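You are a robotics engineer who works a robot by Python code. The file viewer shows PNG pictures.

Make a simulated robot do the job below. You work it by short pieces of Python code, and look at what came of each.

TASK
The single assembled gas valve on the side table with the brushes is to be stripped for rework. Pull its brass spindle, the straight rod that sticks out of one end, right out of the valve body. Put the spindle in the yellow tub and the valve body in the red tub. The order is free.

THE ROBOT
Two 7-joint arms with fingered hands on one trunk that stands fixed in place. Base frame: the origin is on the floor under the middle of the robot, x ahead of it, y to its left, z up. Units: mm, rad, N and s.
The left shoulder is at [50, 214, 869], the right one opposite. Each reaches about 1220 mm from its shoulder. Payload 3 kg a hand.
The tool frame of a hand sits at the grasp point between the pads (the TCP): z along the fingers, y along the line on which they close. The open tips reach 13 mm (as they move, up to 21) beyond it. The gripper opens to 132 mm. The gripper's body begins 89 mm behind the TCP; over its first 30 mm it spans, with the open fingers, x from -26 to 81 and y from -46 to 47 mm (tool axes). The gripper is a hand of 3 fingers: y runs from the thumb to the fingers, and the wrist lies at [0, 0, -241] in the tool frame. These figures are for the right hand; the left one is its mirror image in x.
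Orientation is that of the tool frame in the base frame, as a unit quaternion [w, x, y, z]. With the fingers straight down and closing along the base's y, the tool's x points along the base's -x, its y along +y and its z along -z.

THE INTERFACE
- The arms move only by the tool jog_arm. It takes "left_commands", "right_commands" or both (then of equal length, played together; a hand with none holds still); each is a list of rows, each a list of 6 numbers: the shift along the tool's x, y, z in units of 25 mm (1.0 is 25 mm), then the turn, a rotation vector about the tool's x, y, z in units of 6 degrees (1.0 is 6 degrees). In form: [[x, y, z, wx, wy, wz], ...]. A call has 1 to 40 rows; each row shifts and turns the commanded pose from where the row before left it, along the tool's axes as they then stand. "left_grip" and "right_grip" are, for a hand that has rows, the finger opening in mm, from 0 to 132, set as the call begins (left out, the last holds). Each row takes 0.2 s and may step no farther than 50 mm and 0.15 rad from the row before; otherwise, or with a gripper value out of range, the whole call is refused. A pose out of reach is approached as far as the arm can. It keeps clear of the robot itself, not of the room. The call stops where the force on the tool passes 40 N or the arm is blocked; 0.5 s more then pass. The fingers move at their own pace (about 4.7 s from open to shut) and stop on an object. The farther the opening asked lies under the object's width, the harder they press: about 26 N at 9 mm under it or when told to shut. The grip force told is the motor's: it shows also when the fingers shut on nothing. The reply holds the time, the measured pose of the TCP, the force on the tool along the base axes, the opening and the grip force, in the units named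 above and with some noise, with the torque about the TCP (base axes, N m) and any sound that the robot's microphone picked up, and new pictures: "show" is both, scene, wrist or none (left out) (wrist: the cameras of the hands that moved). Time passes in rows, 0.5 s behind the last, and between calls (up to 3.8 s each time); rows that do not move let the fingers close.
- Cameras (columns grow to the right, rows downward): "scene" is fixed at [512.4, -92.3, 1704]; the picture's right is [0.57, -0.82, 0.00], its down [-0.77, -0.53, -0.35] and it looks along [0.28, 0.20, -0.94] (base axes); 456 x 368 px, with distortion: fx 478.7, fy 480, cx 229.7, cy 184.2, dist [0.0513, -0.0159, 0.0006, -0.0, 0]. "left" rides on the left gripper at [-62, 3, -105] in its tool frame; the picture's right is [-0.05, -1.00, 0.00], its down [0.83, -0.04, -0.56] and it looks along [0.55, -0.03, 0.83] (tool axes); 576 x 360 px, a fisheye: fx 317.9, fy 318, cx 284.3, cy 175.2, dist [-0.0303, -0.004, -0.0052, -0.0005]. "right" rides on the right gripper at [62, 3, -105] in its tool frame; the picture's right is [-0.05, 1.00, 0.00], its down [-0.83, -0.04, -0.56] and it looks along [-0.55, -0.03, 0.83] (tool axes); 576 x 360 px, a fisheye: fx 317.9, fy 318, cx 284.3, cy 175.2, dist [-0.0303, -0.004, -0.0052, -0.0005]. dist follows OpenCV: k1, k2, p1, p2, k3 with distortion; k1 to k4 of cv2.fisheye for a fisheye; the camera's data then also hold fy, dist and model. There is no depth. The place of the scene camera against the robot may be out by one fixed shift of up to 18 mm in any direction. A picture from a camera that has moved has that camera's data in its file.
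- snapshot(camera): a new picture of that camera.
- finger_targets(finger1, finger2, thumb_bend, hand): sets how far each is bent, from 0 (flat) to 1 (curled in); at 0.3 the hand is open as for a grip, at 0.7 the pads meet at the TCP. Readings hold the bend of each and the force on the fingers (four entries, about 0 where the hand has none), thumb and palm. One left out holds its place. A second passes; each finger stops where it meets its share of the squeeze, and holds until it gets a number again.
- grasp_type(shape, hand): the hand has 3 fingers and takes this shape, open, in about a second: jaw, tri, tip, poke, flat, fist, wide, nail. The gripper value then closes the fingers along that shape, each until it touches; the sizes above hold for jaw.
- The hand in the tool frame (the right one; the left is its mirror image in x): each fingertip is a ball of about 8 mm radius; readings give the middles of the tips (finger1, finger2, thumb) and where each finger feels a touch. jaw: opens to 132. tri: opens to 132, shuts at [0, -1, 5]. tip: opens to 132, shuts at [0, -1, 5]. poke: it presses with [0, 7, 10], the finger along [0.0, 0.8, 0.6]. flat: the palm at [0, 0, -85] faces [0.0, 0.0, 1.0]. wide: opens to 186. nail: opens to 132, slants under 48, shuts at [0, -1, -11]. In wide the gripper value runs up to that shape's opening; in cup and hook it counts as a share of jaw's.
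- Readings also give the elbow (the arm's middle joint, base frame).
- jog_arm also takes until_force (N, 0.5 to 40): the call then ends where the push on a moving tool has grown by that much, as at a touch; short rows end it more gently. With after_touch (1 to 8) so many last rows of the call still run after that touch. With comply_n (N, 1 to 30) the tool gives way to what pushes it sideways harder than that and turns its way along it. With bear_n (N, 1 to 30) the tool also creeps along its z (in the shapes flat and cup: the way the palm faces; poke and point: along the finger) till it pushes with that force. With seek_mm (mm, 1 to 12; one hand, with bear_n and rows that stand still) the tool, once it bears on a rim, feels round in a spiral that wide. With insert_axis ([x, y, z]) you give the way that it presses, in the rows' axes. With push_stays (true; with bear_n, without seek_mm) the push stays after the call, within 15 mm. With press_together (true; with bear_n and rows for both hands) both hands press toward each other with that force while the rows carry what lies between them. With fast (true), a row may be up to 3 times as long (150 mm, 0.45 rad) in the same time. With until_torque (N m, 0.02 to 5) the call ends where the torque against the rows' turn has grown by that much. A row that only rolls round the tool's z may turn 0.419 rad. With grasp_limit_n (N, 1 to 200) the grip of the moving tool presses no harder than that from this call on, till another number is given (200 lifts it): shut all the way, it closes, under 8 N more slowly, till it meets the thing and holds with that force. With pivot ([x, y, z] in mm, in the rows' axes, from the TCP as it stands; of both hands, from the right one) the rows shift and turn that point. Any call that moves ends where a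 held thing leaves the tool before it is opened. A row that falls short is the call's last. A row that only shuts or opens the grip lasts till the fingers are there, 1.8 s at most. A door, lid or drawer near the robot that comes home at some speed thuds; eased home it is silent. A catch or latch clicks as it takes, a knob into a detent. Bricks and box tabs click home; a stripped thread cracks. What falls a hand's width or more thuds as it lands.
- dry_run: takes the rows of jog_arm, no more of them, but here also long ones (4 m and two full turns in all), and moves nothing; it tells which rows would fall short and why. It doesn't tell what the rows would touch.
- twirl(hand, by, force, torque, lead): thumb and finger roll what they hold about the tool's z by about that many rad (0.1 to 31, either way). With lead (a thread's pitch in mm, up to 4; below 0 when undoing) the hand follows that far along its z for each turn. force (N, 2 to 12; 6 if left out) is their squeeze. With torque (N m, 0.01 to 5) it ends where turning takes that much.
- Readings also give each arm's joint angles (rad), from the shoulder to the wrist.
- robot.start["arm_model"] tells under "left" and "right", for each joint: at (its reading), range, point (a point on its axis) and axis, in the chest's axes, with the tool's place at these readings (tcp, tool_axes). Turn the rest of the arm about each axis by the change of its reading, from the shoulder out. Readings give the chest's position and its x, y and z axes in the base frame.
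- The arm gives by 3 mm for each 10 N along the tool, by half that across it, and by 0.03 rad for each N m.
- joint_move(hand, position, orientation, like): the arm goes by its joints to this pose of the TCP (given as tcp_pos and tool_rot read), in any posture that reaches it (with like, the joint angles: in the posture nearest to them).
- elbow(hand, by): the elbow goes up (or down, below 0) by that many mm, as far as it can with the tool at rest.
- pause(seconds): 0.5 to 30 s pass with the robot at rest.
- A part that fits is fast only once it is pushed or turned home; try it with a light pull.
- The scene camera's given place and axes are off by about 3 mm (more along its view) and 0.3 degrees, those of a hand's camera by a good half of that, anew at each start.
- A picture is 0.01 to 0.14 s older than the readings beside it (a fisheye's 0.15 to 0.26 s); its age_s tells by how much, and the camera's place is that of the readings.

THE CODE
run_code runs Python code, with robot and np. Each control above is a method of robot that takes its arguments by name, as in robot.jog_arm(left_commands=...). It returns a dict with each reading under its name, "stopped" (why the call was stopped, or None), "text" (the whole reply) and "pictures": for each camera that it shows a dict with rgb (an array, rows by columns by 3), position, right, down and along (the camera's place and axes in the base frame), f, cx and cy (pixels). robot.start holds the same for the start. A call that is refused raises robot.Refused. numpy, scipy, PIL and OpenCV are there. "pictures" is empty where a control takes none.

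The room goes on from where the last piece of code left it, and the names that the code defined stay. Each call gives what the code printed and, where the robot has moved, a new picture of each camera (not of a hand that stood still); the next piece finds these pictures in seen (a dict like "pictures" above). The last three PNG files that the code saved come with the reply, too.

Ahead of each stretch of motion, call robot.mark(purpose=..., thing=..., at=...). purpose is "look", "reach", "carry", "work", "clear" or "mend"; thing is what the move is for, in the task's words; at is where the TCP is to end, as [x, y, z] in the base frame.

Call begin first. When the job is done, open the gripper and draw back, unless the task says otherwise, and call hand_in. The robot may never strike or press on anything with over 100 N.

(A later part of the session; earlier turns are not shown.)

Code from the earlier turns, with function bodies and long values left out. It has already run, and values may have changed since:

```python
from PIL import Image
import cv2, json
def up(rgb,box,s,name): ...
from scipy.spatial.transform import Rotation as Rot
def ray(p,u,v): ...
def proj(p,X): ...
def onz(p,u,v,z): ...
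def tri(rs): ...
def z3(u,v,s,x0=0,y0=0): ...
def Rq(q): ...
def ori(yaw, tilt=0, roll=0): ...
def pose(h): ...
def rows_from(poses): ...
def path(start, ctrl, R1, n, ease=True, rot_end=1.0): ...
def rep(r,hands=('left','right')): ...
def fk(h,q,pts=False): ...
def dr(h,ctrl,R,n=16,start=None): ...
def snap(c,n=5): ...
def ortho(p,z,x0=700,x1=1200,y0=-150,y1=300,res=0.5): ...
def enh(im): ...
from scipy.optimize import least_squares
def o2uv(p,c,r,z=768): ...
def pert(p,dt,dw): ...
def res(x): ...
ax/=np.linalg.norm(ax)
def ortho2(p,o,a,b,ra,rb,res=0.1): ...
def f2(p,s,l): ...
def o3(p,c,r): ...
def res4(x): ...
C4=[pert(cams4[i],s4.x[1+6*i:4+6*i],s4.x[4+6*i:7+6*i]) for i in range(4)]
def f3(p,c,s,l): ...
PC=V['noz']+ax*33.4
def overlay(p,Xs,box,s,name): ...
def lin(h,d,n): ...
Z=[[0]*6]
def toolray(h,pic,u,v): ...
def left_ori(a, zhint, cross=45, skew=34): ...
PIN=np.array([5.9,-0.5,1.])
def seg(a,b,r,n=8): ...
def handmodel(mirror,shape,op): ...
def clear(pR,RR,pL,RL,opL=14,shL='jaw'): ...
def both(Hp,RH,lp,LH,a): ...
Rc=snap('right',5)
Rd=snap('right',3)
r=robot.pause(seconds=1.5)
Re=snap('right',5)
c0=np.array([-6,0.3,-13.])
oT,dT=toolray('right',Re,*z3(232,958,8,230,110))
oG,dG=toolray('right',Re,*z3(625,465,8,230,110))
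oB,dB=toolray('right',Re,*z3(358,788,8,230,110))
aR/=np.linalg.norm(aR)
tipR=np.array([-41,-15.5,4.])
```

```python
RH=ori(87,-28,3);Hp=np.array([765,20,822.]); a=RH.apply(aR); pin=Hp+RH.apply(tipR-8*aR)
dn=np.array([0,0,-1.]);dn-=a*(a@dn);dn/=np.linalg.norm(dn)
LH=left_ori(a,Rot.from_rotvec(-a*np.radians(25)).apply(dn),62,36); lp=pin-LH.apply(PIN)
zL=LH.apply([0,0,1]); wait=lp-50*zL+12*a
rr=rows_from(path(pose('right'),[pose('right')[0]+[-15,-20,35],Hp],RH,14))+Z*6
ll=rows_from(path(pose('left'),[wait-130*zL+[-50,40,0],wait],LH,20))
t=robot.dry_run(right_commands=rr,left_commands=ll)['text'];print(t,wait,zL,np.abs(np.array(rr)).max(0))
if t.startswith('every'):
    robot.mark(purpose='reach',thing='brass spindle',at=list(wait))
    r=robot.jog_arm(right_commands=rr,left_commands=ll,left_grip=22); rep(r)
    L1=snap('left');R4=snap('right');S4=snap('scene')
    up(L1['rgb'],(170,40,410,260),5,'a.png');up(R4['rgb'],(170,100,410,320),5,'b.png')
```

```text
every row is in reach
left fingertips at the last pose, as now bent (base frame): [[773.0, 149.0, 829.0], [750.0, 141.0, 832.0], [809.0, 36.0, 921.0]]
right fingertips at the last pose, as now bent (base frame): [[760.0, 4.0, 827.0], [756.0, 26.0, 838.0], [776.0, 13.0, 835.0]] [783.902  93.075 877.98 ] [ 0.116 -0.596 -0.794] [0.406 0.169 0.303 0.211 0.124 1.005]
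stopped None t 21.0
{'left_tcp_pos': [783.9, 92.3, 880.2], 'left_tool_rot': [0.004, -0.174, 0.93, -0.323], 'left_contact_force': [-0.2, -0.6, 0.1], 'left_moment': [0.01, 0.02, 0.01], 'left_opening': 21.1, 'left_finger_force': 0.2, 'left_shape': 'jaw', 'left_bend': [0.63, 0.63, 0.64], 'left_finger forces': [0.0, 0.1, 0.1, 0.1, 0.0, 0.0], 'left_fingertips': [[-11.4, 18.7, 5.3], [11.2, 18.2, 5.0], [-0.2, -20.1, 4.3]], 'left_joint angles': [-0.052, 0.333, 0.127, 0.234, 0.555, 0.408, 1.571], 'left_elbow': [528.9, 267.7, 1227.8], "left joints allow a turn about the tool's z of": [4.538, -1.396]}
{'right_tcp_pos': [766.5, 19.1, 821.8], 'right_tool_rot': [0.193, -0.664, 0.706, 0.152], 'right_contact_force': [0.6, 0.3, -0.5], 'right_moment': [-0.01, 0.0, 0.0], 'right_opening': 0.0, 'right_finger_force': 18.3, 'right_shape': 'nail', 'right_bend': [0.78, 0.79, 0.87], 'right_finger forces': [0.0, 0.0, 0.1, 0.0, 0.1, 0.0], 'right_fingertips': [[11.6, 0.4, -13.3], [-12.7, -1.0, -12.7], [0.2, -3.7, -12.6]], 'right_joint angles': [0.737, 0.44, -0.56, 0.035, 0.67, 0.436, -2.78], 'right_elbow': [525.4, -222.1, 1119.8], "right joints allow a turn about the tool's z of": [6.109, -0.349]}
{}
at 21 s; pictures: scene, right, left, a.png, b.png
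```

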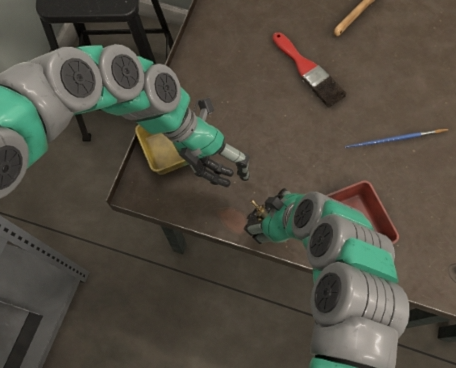

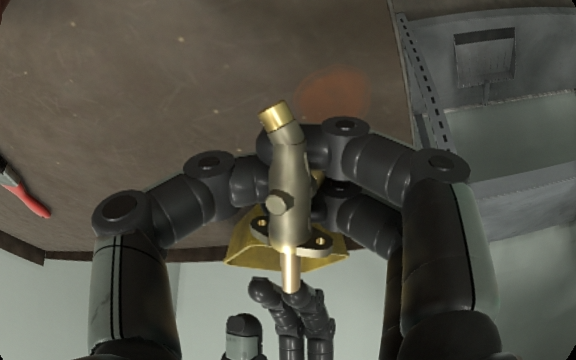

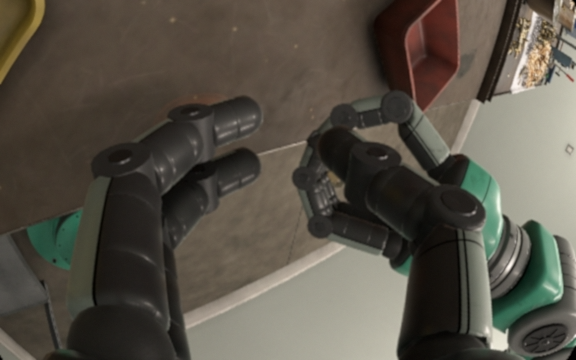

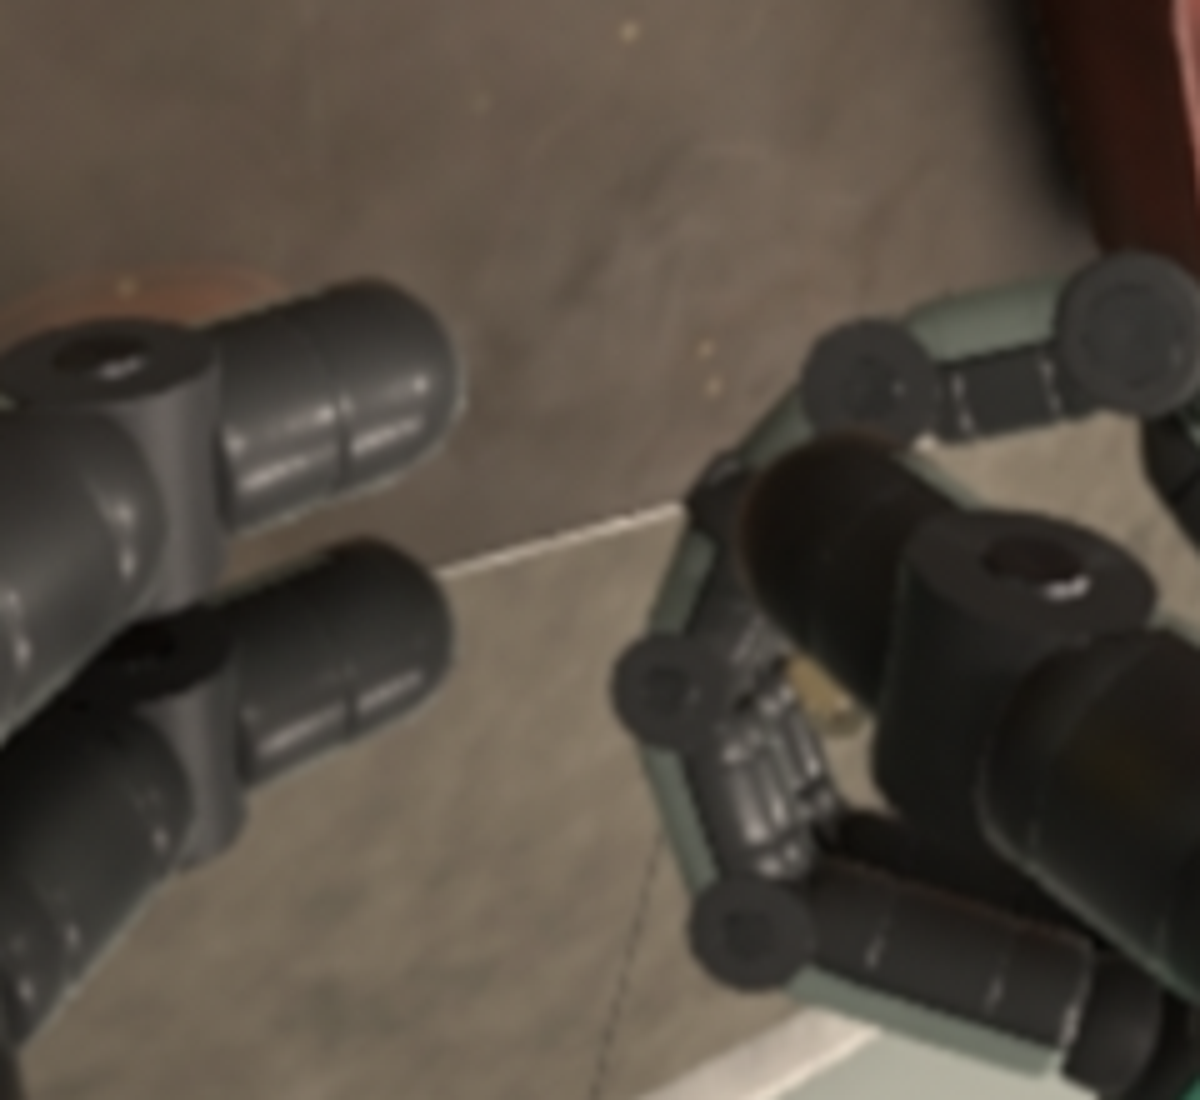

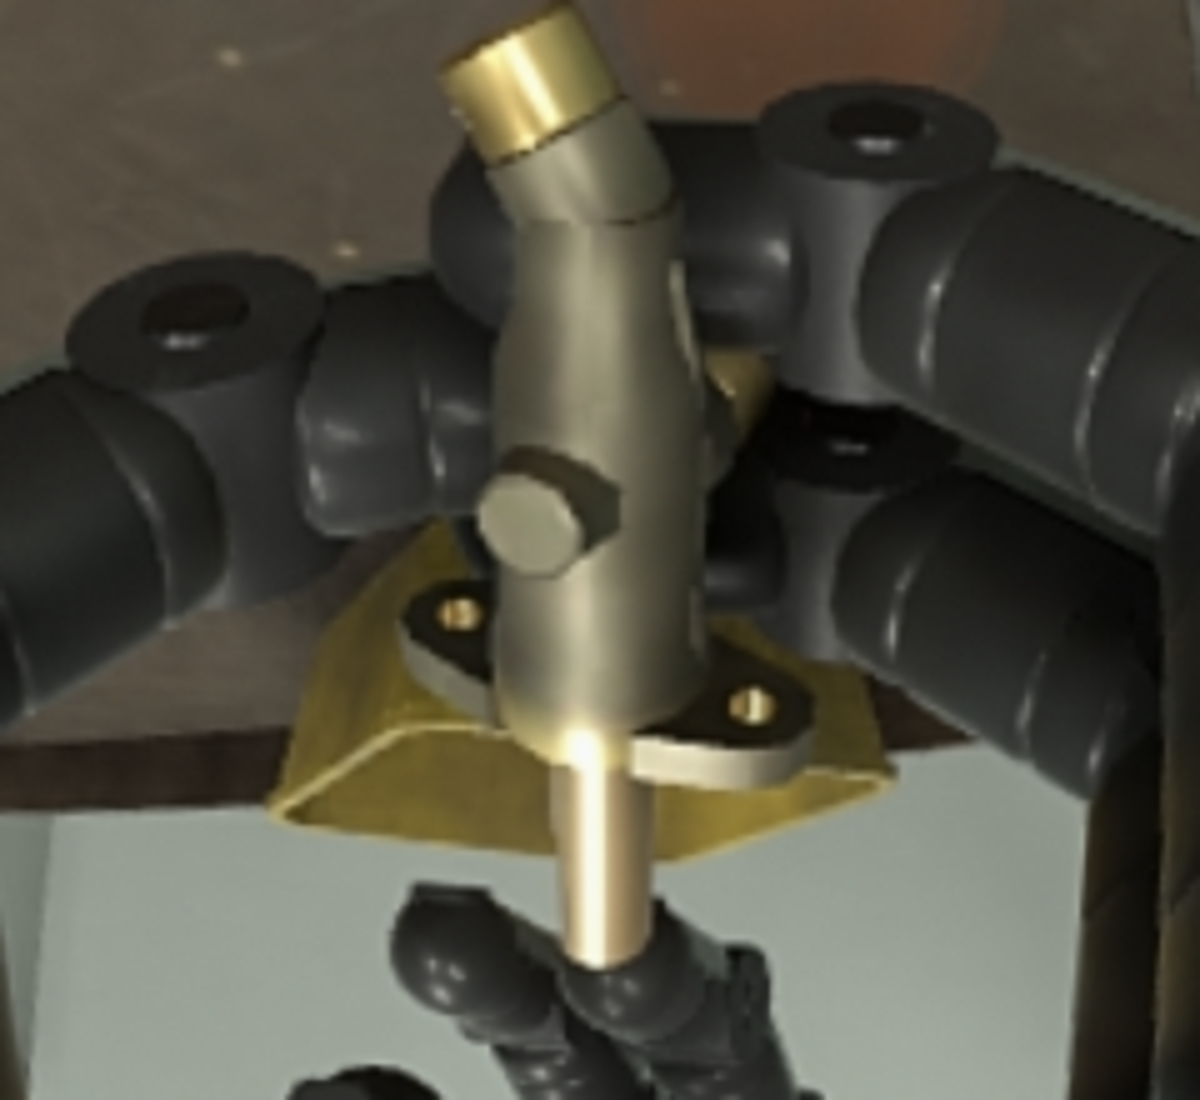

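```python
def toolcam(h,pic):
    p,R=pose(h); q=dict(pic); q['position']=R.inv().apply(pic['position']-p)
    for k in('right','down','along'): q[k]=R.inv().apply(pic[k])
    return q
TC=toolcam('right',R4); TL=toolcam('left',L1); print(TC['position'],TL['position'])
TC['position']=np.array([62,3,-105.]);TL['position']=np.array([-62,3,-105.])
def cv(d,s,x0,y0): return {k:z3(*v,s,x0,y0) for k,v in d.items()}
fA=[(C4[2],cv(dict(N=(378,118),ring=(385,283),stub=(250,505),h1=(395,775),tip=(388,1040),be=(386,715),port=(645,537)),9,250,40),1),
    (C4[3],cv(dict(N=(505,57),ring=(510,195),stub=(402,390),h1=(527,632),tip=(537,808),be=(526,570),port=(745,410)),5,180,50),1),
    (C4[0],cv(dict(N=(360,745),tip=(528,152),stub=(497,525),port=(272,435)),18,215,143),2)]
fH={'A3':cv(dict(N=(390,143),ring=(405,304),stub=(297,513),h1=(452,758),tip=(438,893),be=(428,685),port=(660,510)),5,200,60),
'B':cv(dict(N=(388,165),ring=(430,335),stub=(323,577),h1=(520,775),tip=(422,922),be=(430,715)),5,200,60),
'C':cv(dict(N=(368,195),ring=(412,362),stub=(297,608),h1=(486,803),tip=(372,945),be=(382,745)),5,200,60),
'D':cv(dict(N=(384,220),ring=(424,398),stub=(300,630),h1=(481,818),tip=(367,918),be=(385,742)),5,200,60),
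'E':cv(dict(N=(527,408),ring=(545,570),stub=(374,752),h1=(493,828),tip=(300,840),be=(372,755)),5,200,60),
'G':cv(dict(N=(508,35),ring=(600,205),stub=(528,523),h1=(751,705),h2=(459,612),tip=(606,940),be=(603,675)),5,170,100)}
def mdl(x): return dict(N=(x[0],0,x[1]),ring=(x[2],0,x[9]),stub=(x[3],x[4],0),h1=(x[10],0,x[5]),h2=(x[10],0,-x[5]),tip=(x[6],0,0),be=(0,0,0),port=(x[7],x[8],0))
def resv(x):
    m=mdl(x);out=[]
    R=Rot.from_rotvec(x[14:17]);t=x[11:14]
    for c,f,w in fA:
        for k,v in f.items(): out+=list(w*(proj(c,R.apply(m[k])+t)[0]-v))
    for i,f in enumerate(fH.values()):
        t=x[17+6*i:20+6*i];R=Rot.from_rotvec(x[20+6*i:23+6*i])*Rot.from_matrix(np.diag([-1.,1,-1]))
        for k,v in f.items(): out+=list(proj(TC,R.apply(m[k])+t)[0]-v)
    return np.array(out)
x0=np.r_[-45,-6,-32,-17,-10,11,27,-14,19.5,0,0,PC+ax*14,0,-.1,.316,np.ravel([[-14,0,-12,r_,0,0] for r_ in(0,.7,.7,.7,.9,1.1)])]
sv=least_squares(resv,x0,x_scale='jac',loss='soft_l1'); MD=mdl(sv.x); print({k:np.array(v) for k,v in MD.items()},sv.cost,np.abs(sv.fun).max())
print('table pose',sv.x[11:14],Rot.from_rotvec(sv.x[14:17]).as_matrix().T)
VP={}
for i,n in enumerate(fH):
    t=sv.x[17+6*i:20+6*i];R=Rot.from_rotvec(sv.x[20+6*i:23+6*i])*Rot.from_matrix(np.diag([-1.,1,-1])); VP[n]=(t,R)
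    print(n,t,'axis',R.apply([1,0,0]),'port',R.apply([0,1,0]),'tip',t+R.apply(MD['tip']))
up(S4['rgb'],(200,150,310,260),9,'a.png')
```

```text
[  61.577    2.006 -105.093] [ -61.894    4.946 -103.865]
{'N': array([-45.09 ,   0.   ,  -5.602]), 'ring': array([-34.958,   0.   ,   0.268]), 'stub': array([-18.339,  -9.288,   0.   ]), 'h1': array([-2.06 ,  0.   , 11.385]), 'h2': array([ -2.06 ,   0.   , -11.385]), 'tip': array([26.516,  0.   ,  0.   ]), 'be': array([0, 0, 0]), 'port': array([-15.044,  18.915,   0.   ])} 12.755617689786106 2.2161183694502427
table pose [852.99  119.654 771.681] [[ 0.938  0.3    0.17 ]
 [-0.301  0.953 -0.022]
 [-0.169 -0.031  0.985]]
A3 [-17.859  -0.386  -0.76 ] axis [-0.998 -0.008  0.063] port [0.001 0.991 0.135] tip [-44.321  -0.588   0.905]
B [-17.542  -0.476  -5.22 ] axis [-0.995 -0.061  0.083] port [0.001 0.804 0.595] tip [-43.917  -2.09   -3.015]
C [-18.879  -3.948  -6.82 ] axis [-0.99  -0.117  0.077] port [-0.036  0.744  0.667] tip [-45.135  -7.042  -4.782]
D [-18.49   -3.808  -7.167] axis [-0.972 -0.136  0.193] port [0.016 0.78  0.626] tip [-44.255  -7.41   -2.041]
E [-18.927  -4.648  -7.679] axis [-0.81  -0.349  0.472] port [0.213 0.575 0.79 ] tip [-40.398 -13.895   4.832]
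G [-16.277   1.208 -25.693] axis [-0.992 -0.032 -0.12 ] port [-0.121  0.472  0.873] tip [-42.587   0.368 -28.883]
at 21 s; pictures: a.png
```

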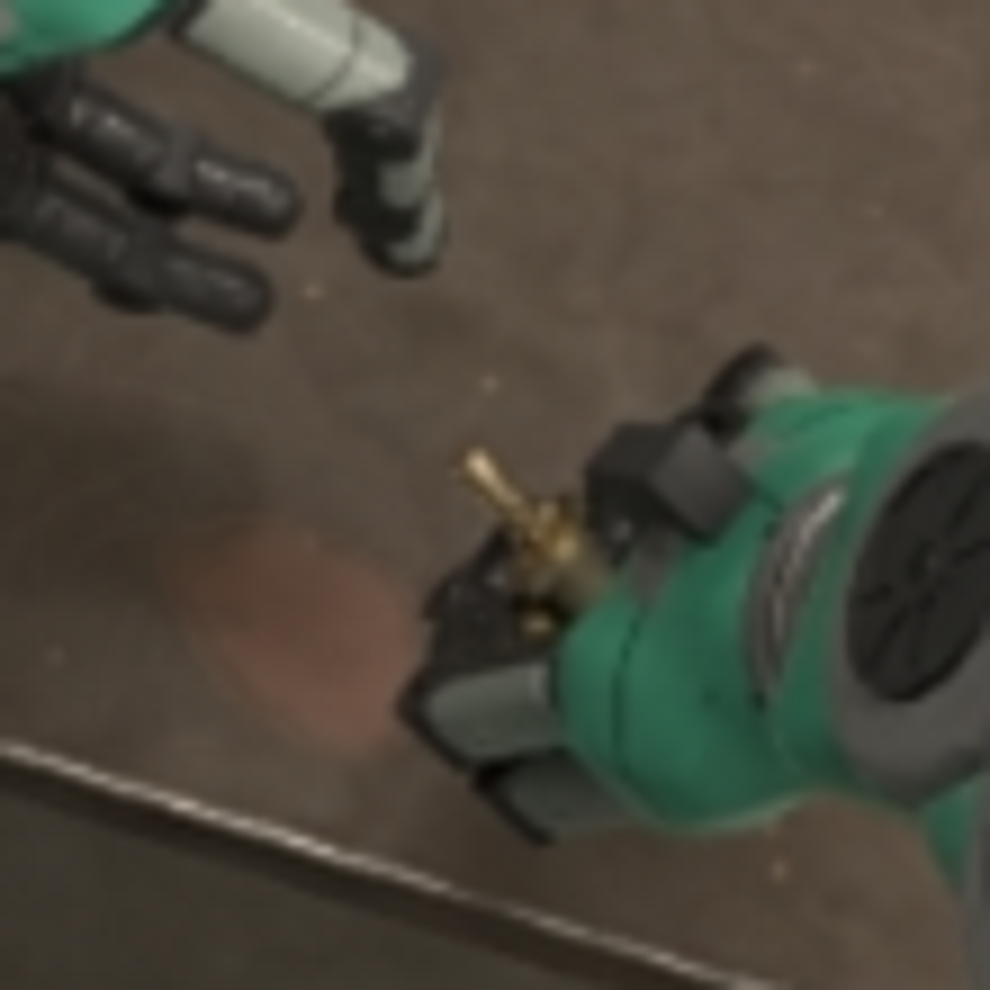

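```python
ZT=759.0
def frame(psi,sl):
    a=Rot.from_euler('ZY',[psi,-sl],degrees=True); return a.apply([1,0,0]),a.apply([0,1,0]),a.apply([0,0,1])
def plan(psi,xy,tR,rR,cross,phi,sl=9):
    a,l,u=frame(psi,sl); be=np.array([*xy,ZT+12.5])
    RH=ori(psi,tR,rR); Hp=be-a*18+u*4-l*1-RH.apply([0,-1,-11.7])
    LH=left_ori(a,Rot.from_rotvec(-a*np.radians(phi)).apply(-u),cross,35); lp=be+a*15.5-LH.apply([5.9,-0.5,4.6])
    return Hp,RH,lp,LH,a
for psi,xy,tR,rR,cross,phi in[(85,(772,40),-14,5,71,0),(85,(772,40),-14,5,71,-12),(85,(772,40),-16,5,67,-12),(85,(772,40),-16,3,67,0),(85,(772,40),-16,0,67,15),(85,(772,40),-18,0,62,0),(85,(772,40),-18,0,62,15),(85,(772,40),-20,0,55,0)]:
    Hp,RH,lp,LH,a=plan(psi,xy,tR,rR,cross,phi)
    rr=rows_from(path(pose('right'),[Hp],RH,8))+Z*14
    ps=path(pose('left'),[lp+a*45+[0,0,30]],LH,14); ps+=path(ps[-1],[lp],LH,8)[1:]
    print(tR,rR,cross,phi,LH.apply([0,0,1]),clear(Hp,RH,lp,LH),robot.dry_run(right_commands=rr,left_commands=rows_from(ps))['text'].split('\n')[0][:170])
```

```text
-14 5 71 0 [-0.015 -0.173 -0.985] (np.float64(7.0), np.float64(-0.9)) every row is in reach
-14 5 71 -12 [-0.211 -0.159 -0.964] (np.float64(5.8), np.float64(7.4)) every row is in reach
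-16 5 67 -12 [-0.212 -0.227 -0.95 ] (np.float64(9.1), np.float64(17.8)) every row is in reach
-16 3 67 0 [-0.021 -0.241 -0.97 ] (np.float64(9.8), np.float64(12.8)) every row is in reach
-16 0 67 15 [ 0.216 -0.267 -0.939] (np.float64(11.3), np.float64(11.5)) every row is in reach
-18 0 62 0 [-0.028 -0.324 -0.946] (np.float64(10.1), np.float64(25.4)) every row is in reach
-18 0 62 15 [ 0.199 -0.349 -0.916] (np.float64(11.4), np.float64(17.7)) every row is in reach
-20 0 55 0 [-0.038 -0.437 -0.899] (np.float64(10.1), np.float64(34.0)) every row is in reach
at 21 s; pictures: scene
```

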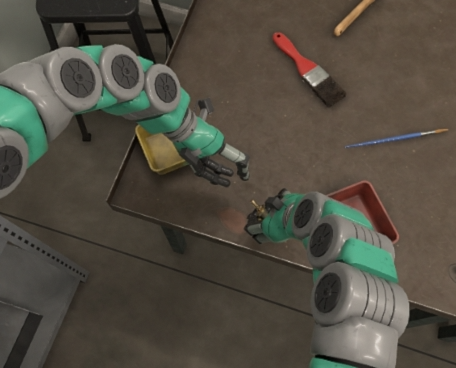

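```python
Rs=ori(86,-12,2); ps=np.array([773,22,767.])
rr=rows_from(path(pose('right'),[ps+[0,0,20],ps],Rs,8))
t=robot.dry_run(right_commands=rr)['text'];print(t,clear(ps,Rs,*pose('left'),21))
robot.mark(purpose='mend',thing='gas valve',at=[773,22,759])
r=robot.jog_arm(right_commands=rr); rep(r,['right'])
r=robot.jog_arm(right_commands=lin('right',[0,0,-12],6),until_force=2); rep(r,['right'])
q=snap('right',3); up(q['rgb'],(170,80,410,320),4,'a.png')
```

```text
every row is in reach
right fingertips at the last pose, as now bent (base frame): [[772.0, 8.0, 778.0], [774.0, 31.0, 783.0], [776.0, 19.0, 781.0]] (np.float64(63.0), np.float64(34.1))
stopped None t 22.9
{'right_tcp_pos': [771.9, 21.4, 767.7], 'right_tool_rot': [0.091, -0.676, 0.729, 0.057], 'right_contact_force': [0.0, -0.2, -0.5], 'right_moment': [0.0, -0.01, 0.03], 'right_opening': 0.0, 'right_finger_force': 18.3, 'right_shape': 'nail', 'right_bend': [0.78, 0.79, 0.87], 'right_finger forces': [0.0, 0.1, 0.0, 0.0, 0.0, 0.1], 'right_fingertips': [[12.5, 0.3, -11.6], [-12.7, -1.0, -12.7], [0.2, -3.7, -12.6]], 'right_joint angles': [0.415, 0.436, -0.442, 0.077, 0.375, 0.435, -2.677], 'right_elbow': [540.5, -142.4, 1125.8], "right joints allow a turn about the tool's z of": [5.934, -0.349]}
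{}
stopped stopped in row 6 (right hand): the force on the tool changed by as much as was asked; the commanded pose now lies on the row's line, as far along as the tool got t 24.8
{'right_tcp_pos': [772.6, 20.8, 758.6], 'right_tool_rot': [0.09, -0.676, 0.729, 0.056], 'right_contact_force': [0.1, -1.1, 0.7], 'right_moment': [0.01, -0.02, -0.01], 'right_opening': 0.0, 'right_finger_force': 19.4, 'right_shape': 'nail', 'right_bend': [0.79, 0.79, 0.87], 'right_finger forces': [0.0, 0.0, 0.0, 0.0, 0.0, 0.0], 'right_fingertips': [[11.9, -1.7, -12.4], [-12.7, -1.0, -12.7], [0.2, -3.7, -12.6]], 'right_joint angles': [0.415, 0.44, -0.443, 0.079, 0.368, 0.429, -2.677], 'right_elbow': [544.4, -140.8, 1118.9], "right joints allow a turn about the tool's z of": [5.934, -0.349]}
{'stopped in row 6 (right hand)': "the force on the tool changed by as much as was asked; the commanded pose now lies on the row's line, as far along as the tool got"}
at 25 s; pictures: scene, right, a.png
```

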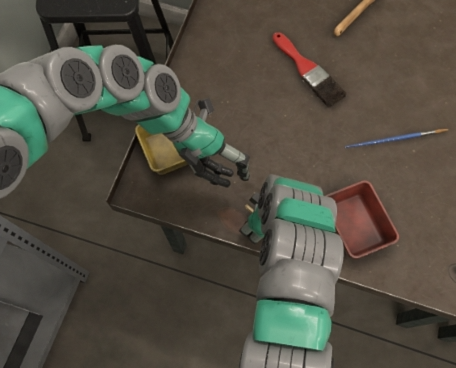

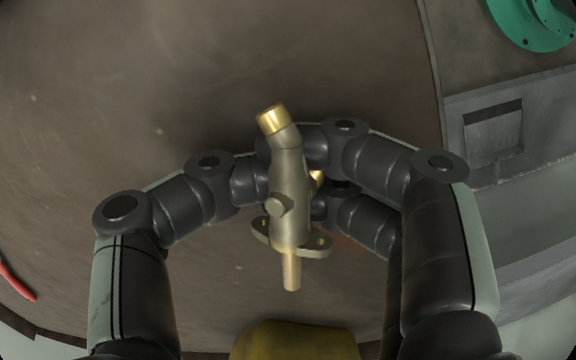

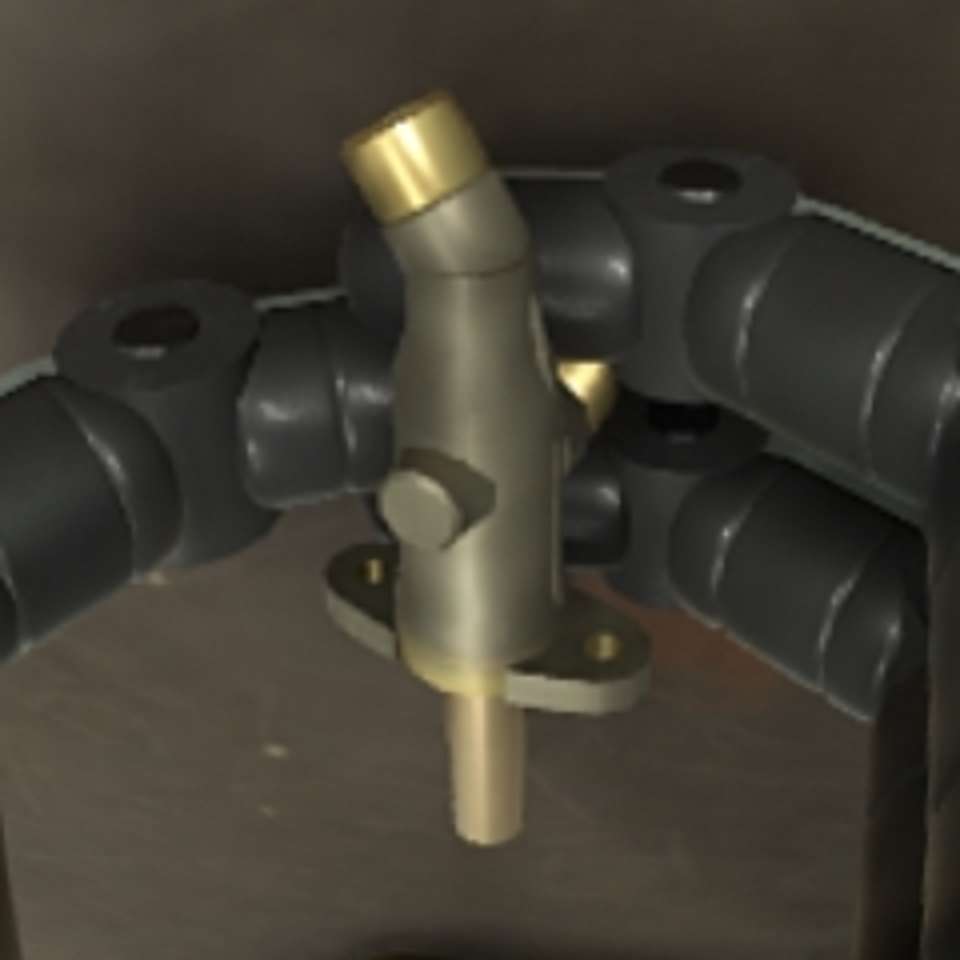

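```python
r=robot.jog_arm(right_commands=Z*5,right_grip=25); rep(r,['right'])
R5=snap('right',4); up(R5['rgb'],(200,60,400,260),5,'a.png')
L2=snap('left',4); c=proj(L2,[773,25,770])[0].astype(int); print(c); up(L2['rgb'],(c[0]-80,max(0,c[1]-70),c[0]+80,max(0,c[1]-70)+140),6,'b.png')
```

```text
stopped None t 27.1
{'right_tcp_pos': [772.0, 21.4, 761.8], 'right_tool_rot': [0.089, -0.675, 0.73, 0.056], 'right_contact_force': [-2.7, -0.3, 6.8], 'right_mean force': [-0.35, -0.22, 3.77], 'right_moment': [-0.11, 0.11, -0.02], 'right_opening': 25.6, 'right_finger_force': 0.1, 'right_shape': 'nail', 'right_bend': [0.67, 0.69, 0.52], 'right_finger forces': [8.7, 1.4, 0.1, 0.0, 0.1, 0.0], 'right_fingertips': [[12.1, 21.7, -11.1], [-12.3, 18.5, -10.3], [0.3, -22.4, -12.4]], 'right_touch': [[15.1, 17.6, -4.7], [-5.8, 28.1, -14.5], None], 'right_joint angles': [0.412, 0.438, -0.442, 0.077, 0.367, 0.433, -2.674], 'right_elbow': [544.3, -140.3, 1122.9], "right joints allow a turn about the tool's z of": [5.934, -0.349]}
{}
[258  96]
at 28 s; pictures: scene, right, a.png, b.png
```

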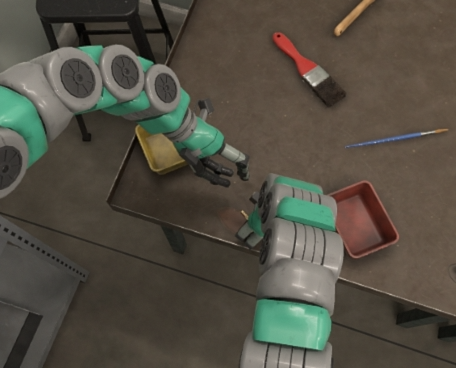

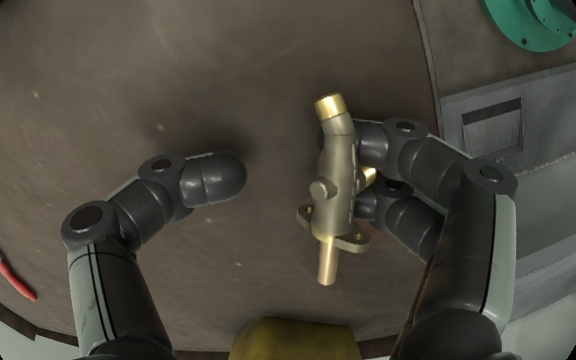

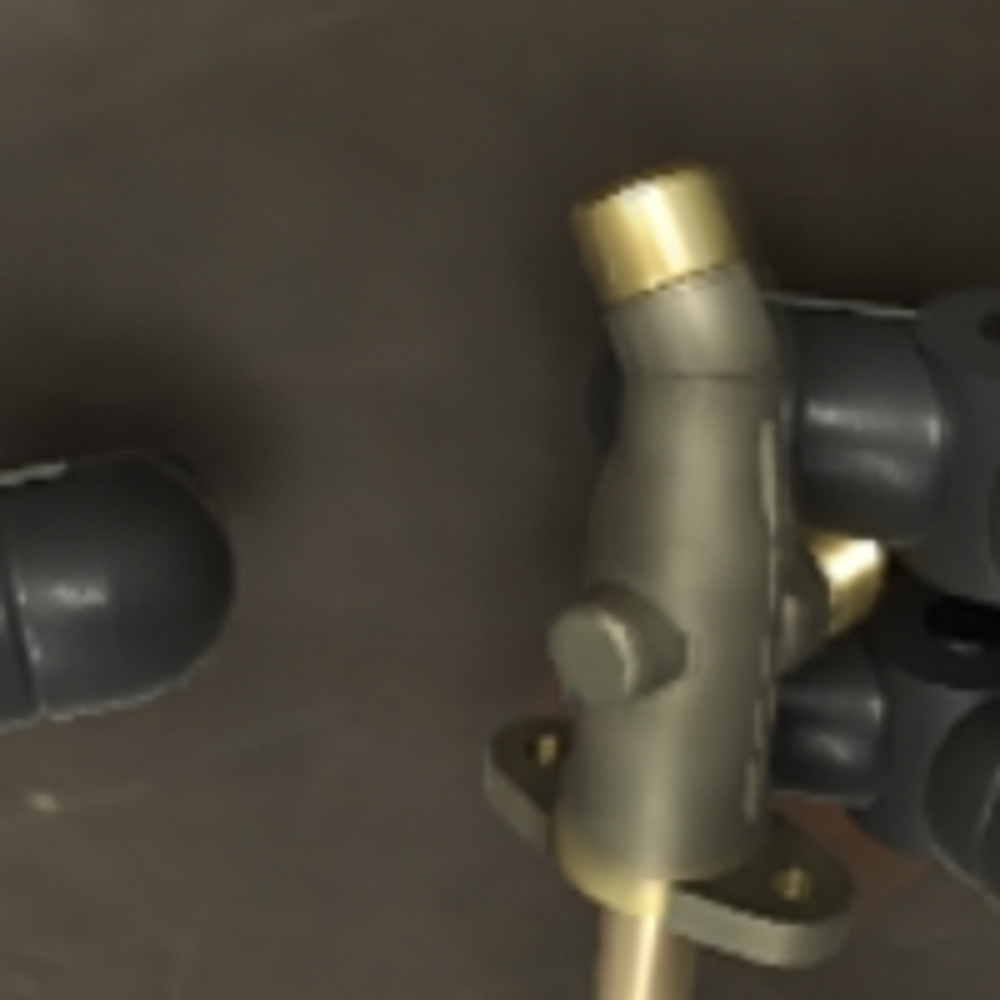

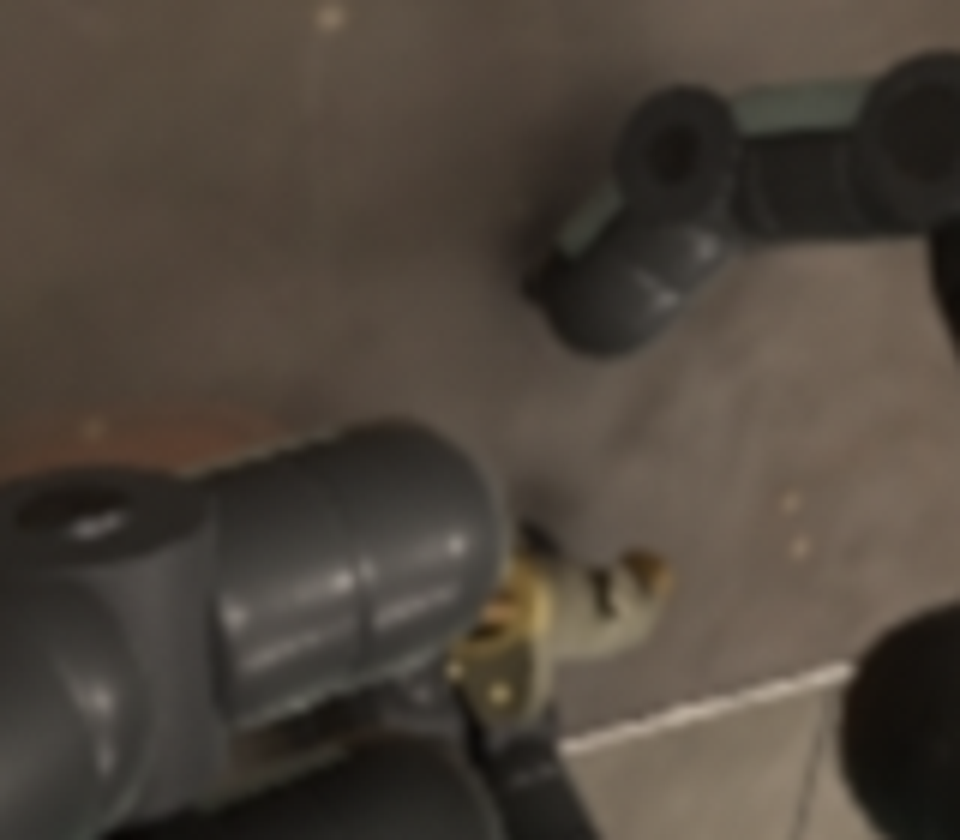

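```python
r=robot.jog_arm(right_commands=lin('right',[0,0,4],2)); rep(r,['right'])
R5=snap('right',4); up(R5['rgb'],(220,80,430,300),5,'a.png')
```

```text
stopped None t 28.6
{'right_tcp_pos': [772.4, 21.7, 763.1], 'right_tool_rot': [0.089, -0.676, 0.729, 0.057], 'right_contact_force': [0.1, 0.3, 0.8], 'right_moment': [-0.03, 0.03, 0.01], 'right_opening': 24.1, 'right_finger_force': 0.1, 'right_shape': 'nail', 'right_bend': [0.67, 0.68, 0.52], 'right_finger forces': [1.7, 1.2, 0.1, 0.1, 0.0, 0.1], 'right_fingertips': [[12.2, 20.6, -9.7], [-11.7, 21.3, -10.3], [0.3, -22.4, -12.4]], 'right_touch': [[9.2, 24.9, -11.1], [-5.3, 27.1, -13.9], None], 'right_joint angles': [0.417, 0.438, -0.443, 0.077, 0.37, 0.433, -2.676], 'right_elbow': [542.3, -143.6, 1123.2], "right joints allow a turn about the tool's z of": [5.934, -0.349]}
{}
at 30 s; pictures: scene, a.png
```

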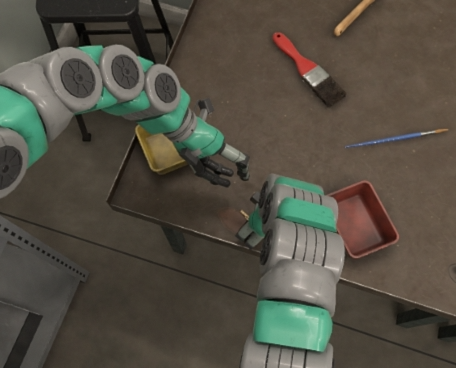

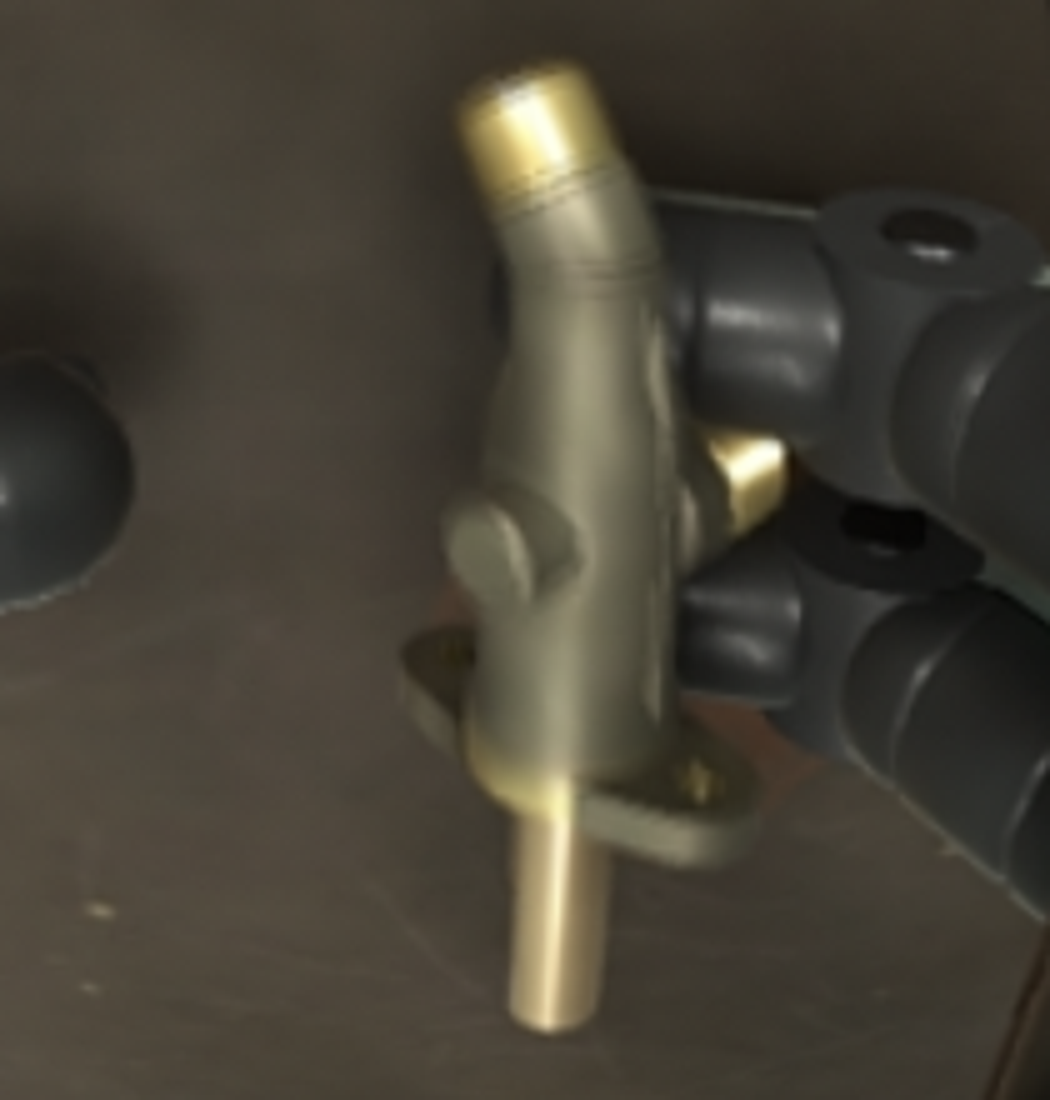

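```python
fs=[robot.snapshot(camera='right') for i in range(8)]
print([f['taken'] for f in fs], fs[0]['text'])
def strip(fs,c,box,s,name,cols=4):
    x0,y0,x1,y1=box
    ims=[cv2.resize(f['pictures'][c]['rgb'][y0:y1,x0:x1],None,fx=s,fy=s,interpolation=cv2.INTER_CUBIC) for f in fs]
    Image.fromarray(np.vstack([np.hstack(ims[i:i+cols]) for i in range(0,len(ims),cols)])).save(name)
strip(fs,'right',(260,80,400,300),2.5,'a.png')
```

```text
['', '', '', '', '', '', '', ''] taken
at 30 s; pictures: a.png
```

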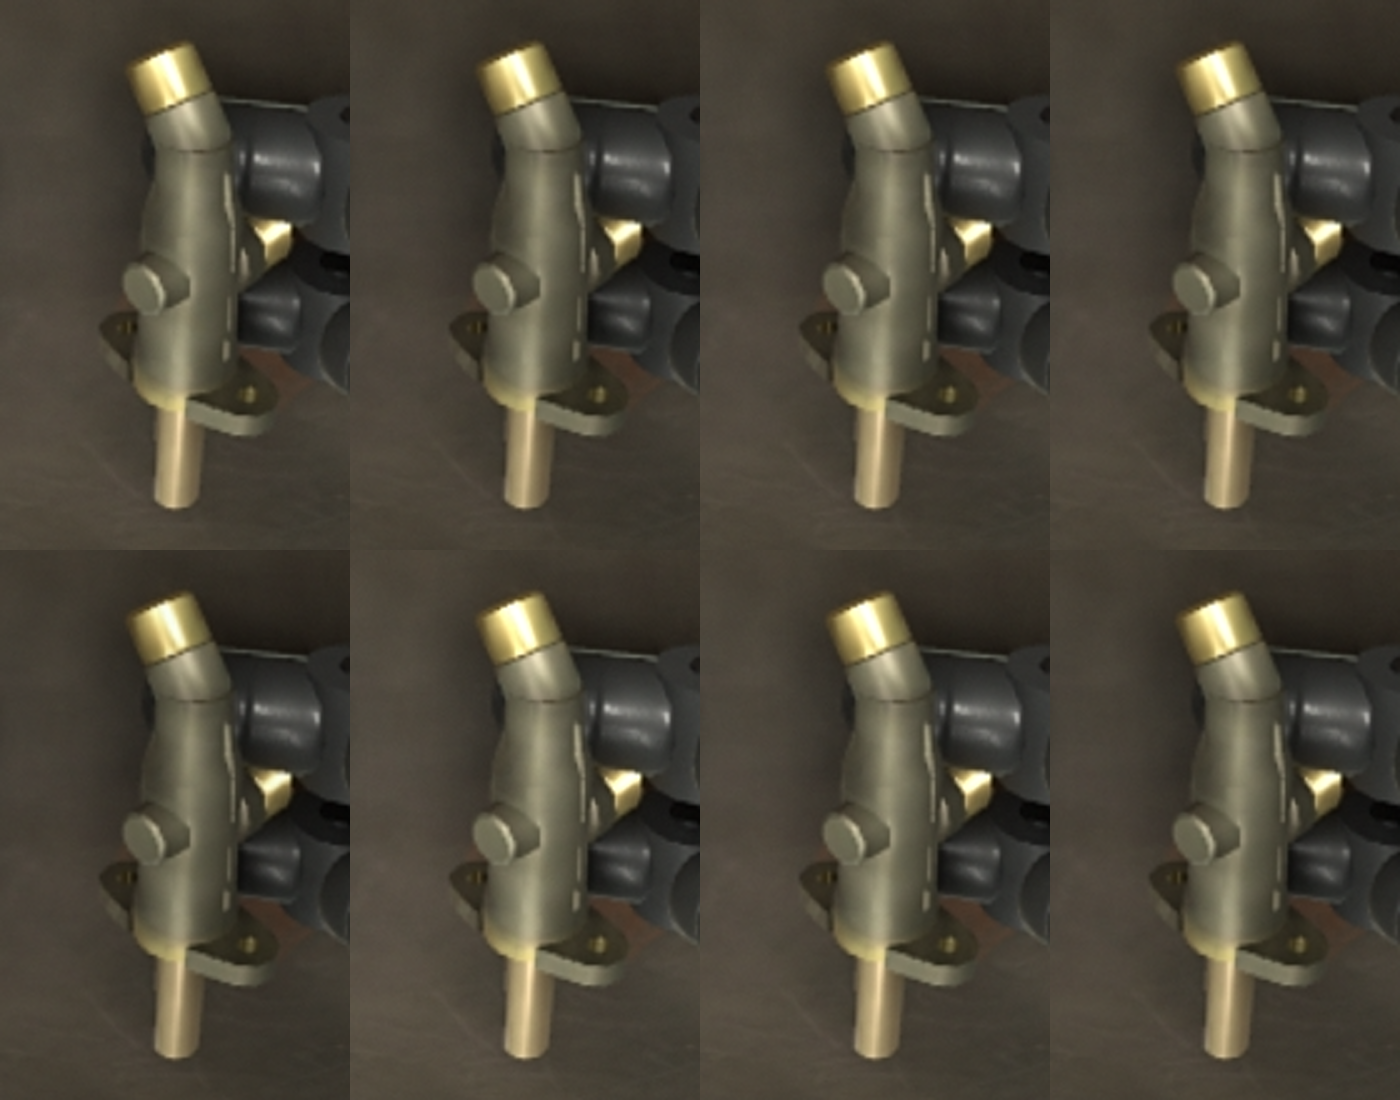

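```python
for n,uv,x in [('fDIP',(190,112),-20),('fPIP',(120,157),-21),('tDIP',(377,152),-9),('tPIP',(460,201),-10),('f1',z3(362,385,5,170,40),-11.7),('f2',z3(362,632,5,170,40),11.7),('t',z3(843,530,5,170,40),0)]:
    o,d=ray(TL,*uv); print(n,o+d*(x-o[0])/d[0])
def handmodel(mirror,shape,op):
    S_=[]
    if shape=='nail': f=[(8+op/2,-11),(25+op/2,-17),(44+op/3,-44),(34,-88)]; t=[(-8.5-op/2,-12.5),(-32-op/2,-16),(-55-op/3,-42),(-34,-88)]
    else: f=[(8+op/2,5),(22+op/2,-6),(41+op/3,-34),(34,-88)]; t=[(-8.5-op/2,4),(-21-op/2,-16),(-44-op/3,-43),(-34,-88)]
    for x,c,r0 in((12,f,8),(-12,f,8),(0,t,8.5)):
        for i in range(3): S_+=seg((x,*c[i]),(x,*c[i+1]),r0+[0,1.5,3][i])
    nf=len(S_)
    S_+=seg((0,-22,-112),(0,22,-112),36,4)+seg((30,0,-112),(66,0,-112),24,4)+seg((0,0,-150),(0,0,-180),45,3)+seg((0,0,-215),(0,0,-260),65,3)
    S_=np.array(S_)
    if mirror: S_[:,0]*=-1
    return S_,nf
pR,RR=pose('right')
a=RR.apply([-0.992,-0.03,-0.12]); tip=pR+RR.apply([-39,0.5,-32]); pin=tip-10*a; pd=RR.apply([-.12,.47,.87]); print(a,tip,pd)
dn=np.array([0,0,-1.]);dn-=a*(a@dn);dn/=np.linalg.norm(dn)
PIN=np.array([5.9,-0.5,4.6])
for cross in(75,62,50):
  for phi in(25,40,55,70):
    LH=left_ori(a,Rot.from_rotvec(-a*np.radians(phi)).apply(dn),cross,35); lp=pin-LH.apply(PIN); zL=LH.apply([0,0,1])
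    B,_=handmodel(True,'jaw',21); low=((LH.apply(B[:,:3])+lp)[:,2]-B[:,3]).min()-ZT
    ps=path(pose('left'),[lp-25*zL+a*10],LH,12); ps+=path(ps[-1],[lp],LH,3)[1:]; ps+=path(ps[-1],[lp+a*50],LH,3)[1:]
    print(cross,phi,zL,clear(pR,RR,lp,LH,21),round(low,1),round(np.degrees((pose('left')[1].inv()*LH).magnitude())),robot.dry_run(left_commands=rows_from(ps))['text'].split('\n')[0][:150])
```

```text
fDIP [-20.     33.973  -4.744]
fPIP [-21.     45.558 -37.969]
tDIP [ -9.    -33.086  -7.987]
tPIP [-10.    -53.837 -37.375]
f1 [-11.7    17.437  11.108]
f2 [11.7   17.843 11.307]
t [  0.    -22.788  12.135]
[0.093 0.941 0.324] [772.938  53.286 802.436] [-0.414  0.331 -0.843]
75 25 [ 0.41  -0.002 -0.912] (np.float64(-4.2), np.float64(-33.9)) 24.7 41 every row is in reach
75 40 [ 0.617 -0.066 -0.784] (np.float64(7.2), np.float64(-30.7)) 21.0 43 every row is in reach
75 55 [ 0.781 -0.143 -0.608] (np.float64(-7.7), np.float64(-28.3)) 15.9 49 every row is in reach
75 70 [ 0.89  -0.226 -0.397] (np.float64(-20.3), np.float64(-20.2)) 11.0 58 every row is in reach
62 25 [ 0.353 -0.221 -0.909] (np.float64(4.6), np.float64(-21.2)) 23.5 29 every row is in reach
62 40 [ 0.543 -0.28  -0.792] (np.float64(8.8), np.float64(-22.0)) 19.8 31 every row is in reach
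62 55 [ 0.692 -0.35  -0.631] (np.float64(0.1), np.float64(-20.7)) 14.2 39 every row is in reach
62 70 [ 0.792 -0.426 -0.438] (np.float64(-10.1), np.float64(-14.2)) 10.1 50 every row is in reach
50 25 [ 0.284 -0.413 -0.865] (np.float64(8.3), np.float64(-11.6)) 22.0 19 every row is in reach
50 40 [ 0.449 -0.464 -0.763] (np.float64(8.0), np.float64(-12.3)) 17.2 21 every row is in reach
50 55 [ 0.579 -0.525 -0.624] (np.float64(7.9), np.float64(-10.9)) 12.3 31 every row is in reach
50 70 [ 0.665 -0.591 -0.456] (np.float64(0.8), np.float64(-6.5)) 8.9 43 every row is in reach
at 30 s; pictures: scene
```

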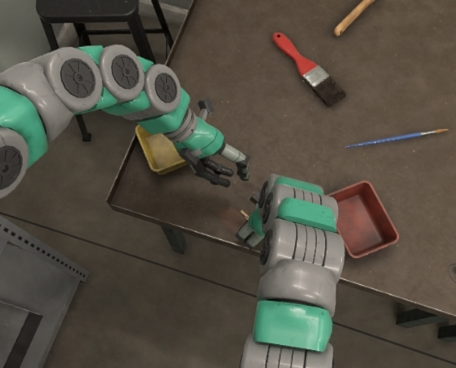

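```python
pR2=pR+[0,0,10]; pin2=pin+[0,0,10]
for cross in(40,32,25,15):
  for phi in(25,40,55):
    LH=left_ori(a,Rot.from_rotvec(-a*np.radians(phi)).apply(dn),cross,35); lp=pin2-LH.apply(PIN); zL=LH.apply([0,0,1])
    B,_=handmodel(True,'jaw',21); low=((LH.apply(B[:,:3])+lp)[:,2]-B[:,3]).min()-ZT
    ps=path(pose('left'),[lp-25*zL+a*10],LH,12); ps+=path(ps[-1],[lp],LH,3)[1:]; ps+=path(ps[-1],[lp+a*50],LH,3)[1:]
    print(cross,phi,zL,clear(pR2,RR,lp,LH,21),round(low,1),round(np.degrees((pose('left')[1].inv()*LH).magnitude())),robot.dry_run(left_commands=rows_from(ps))['text'].split('\n')[0][:150])
up(L1['rgb'],(190,80,380,210),6,'a.png')
```

```text
40 25 [ 0.218 -0.56  -0.799] (np.float64(7.4), np.float64(-2.7)) 27.4 13 every row is in reach
40 40 [ 0.356 -0.603 -0.714] (np.float64(7.2), np.float64(-3.7)) 24.9 14 every row is in reach
40 55 [ 0.464 -0.654 -0.597] (np.float64(7.4), np.float64(-2.5)) 20.5 26 every row is in reach
32 25 [ 0.159 -0.666 -0.729] (np.float64(6.7), np.float64(4.6)) 23.1 12 every row is in reach
32 40 [ 0.273 -0.701 -0.659] (np.float64(6.5), np.float64(3.3)) 22.6 13 every row is in reach
32 55 [ 0.363 -0.743 -0.562] (np.float64(6.8), np.float64(4.0)) 19.0 25 every row is in reach
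25 25 [ 0.106 -0.747 -0.656] (np.float64(6.0), np.float64(10.9)) 19.4 16 every row is in reach
25 40 [ 0.196 -0.776 -0.6  ] (np.float64(5.9), np.float64(9.4)) 19.4 16 every row is in reach
25 55 [ 0.268 -0.809 -0.523] (np.float64(6.2), np.float64(9.6)) 17.6 26 every row is in reach
15 25 [ 0.027 -0.845 -0.535] (np.float64(5.0), np.float64(18.7)) 14.7 24 every row is in reach
15 40 [ 0.082 -0.862 -0.5  ] (np.float64(4.9), np.float64(15.9)) 14.4 23 every row is in reach
15 55 [ 0.126 -0.882 -0.453] (np.float64(5.3), np.float64(15.0)) 13.1 31 every row is in reach
at 30 s; pictures: scene, a.png
```

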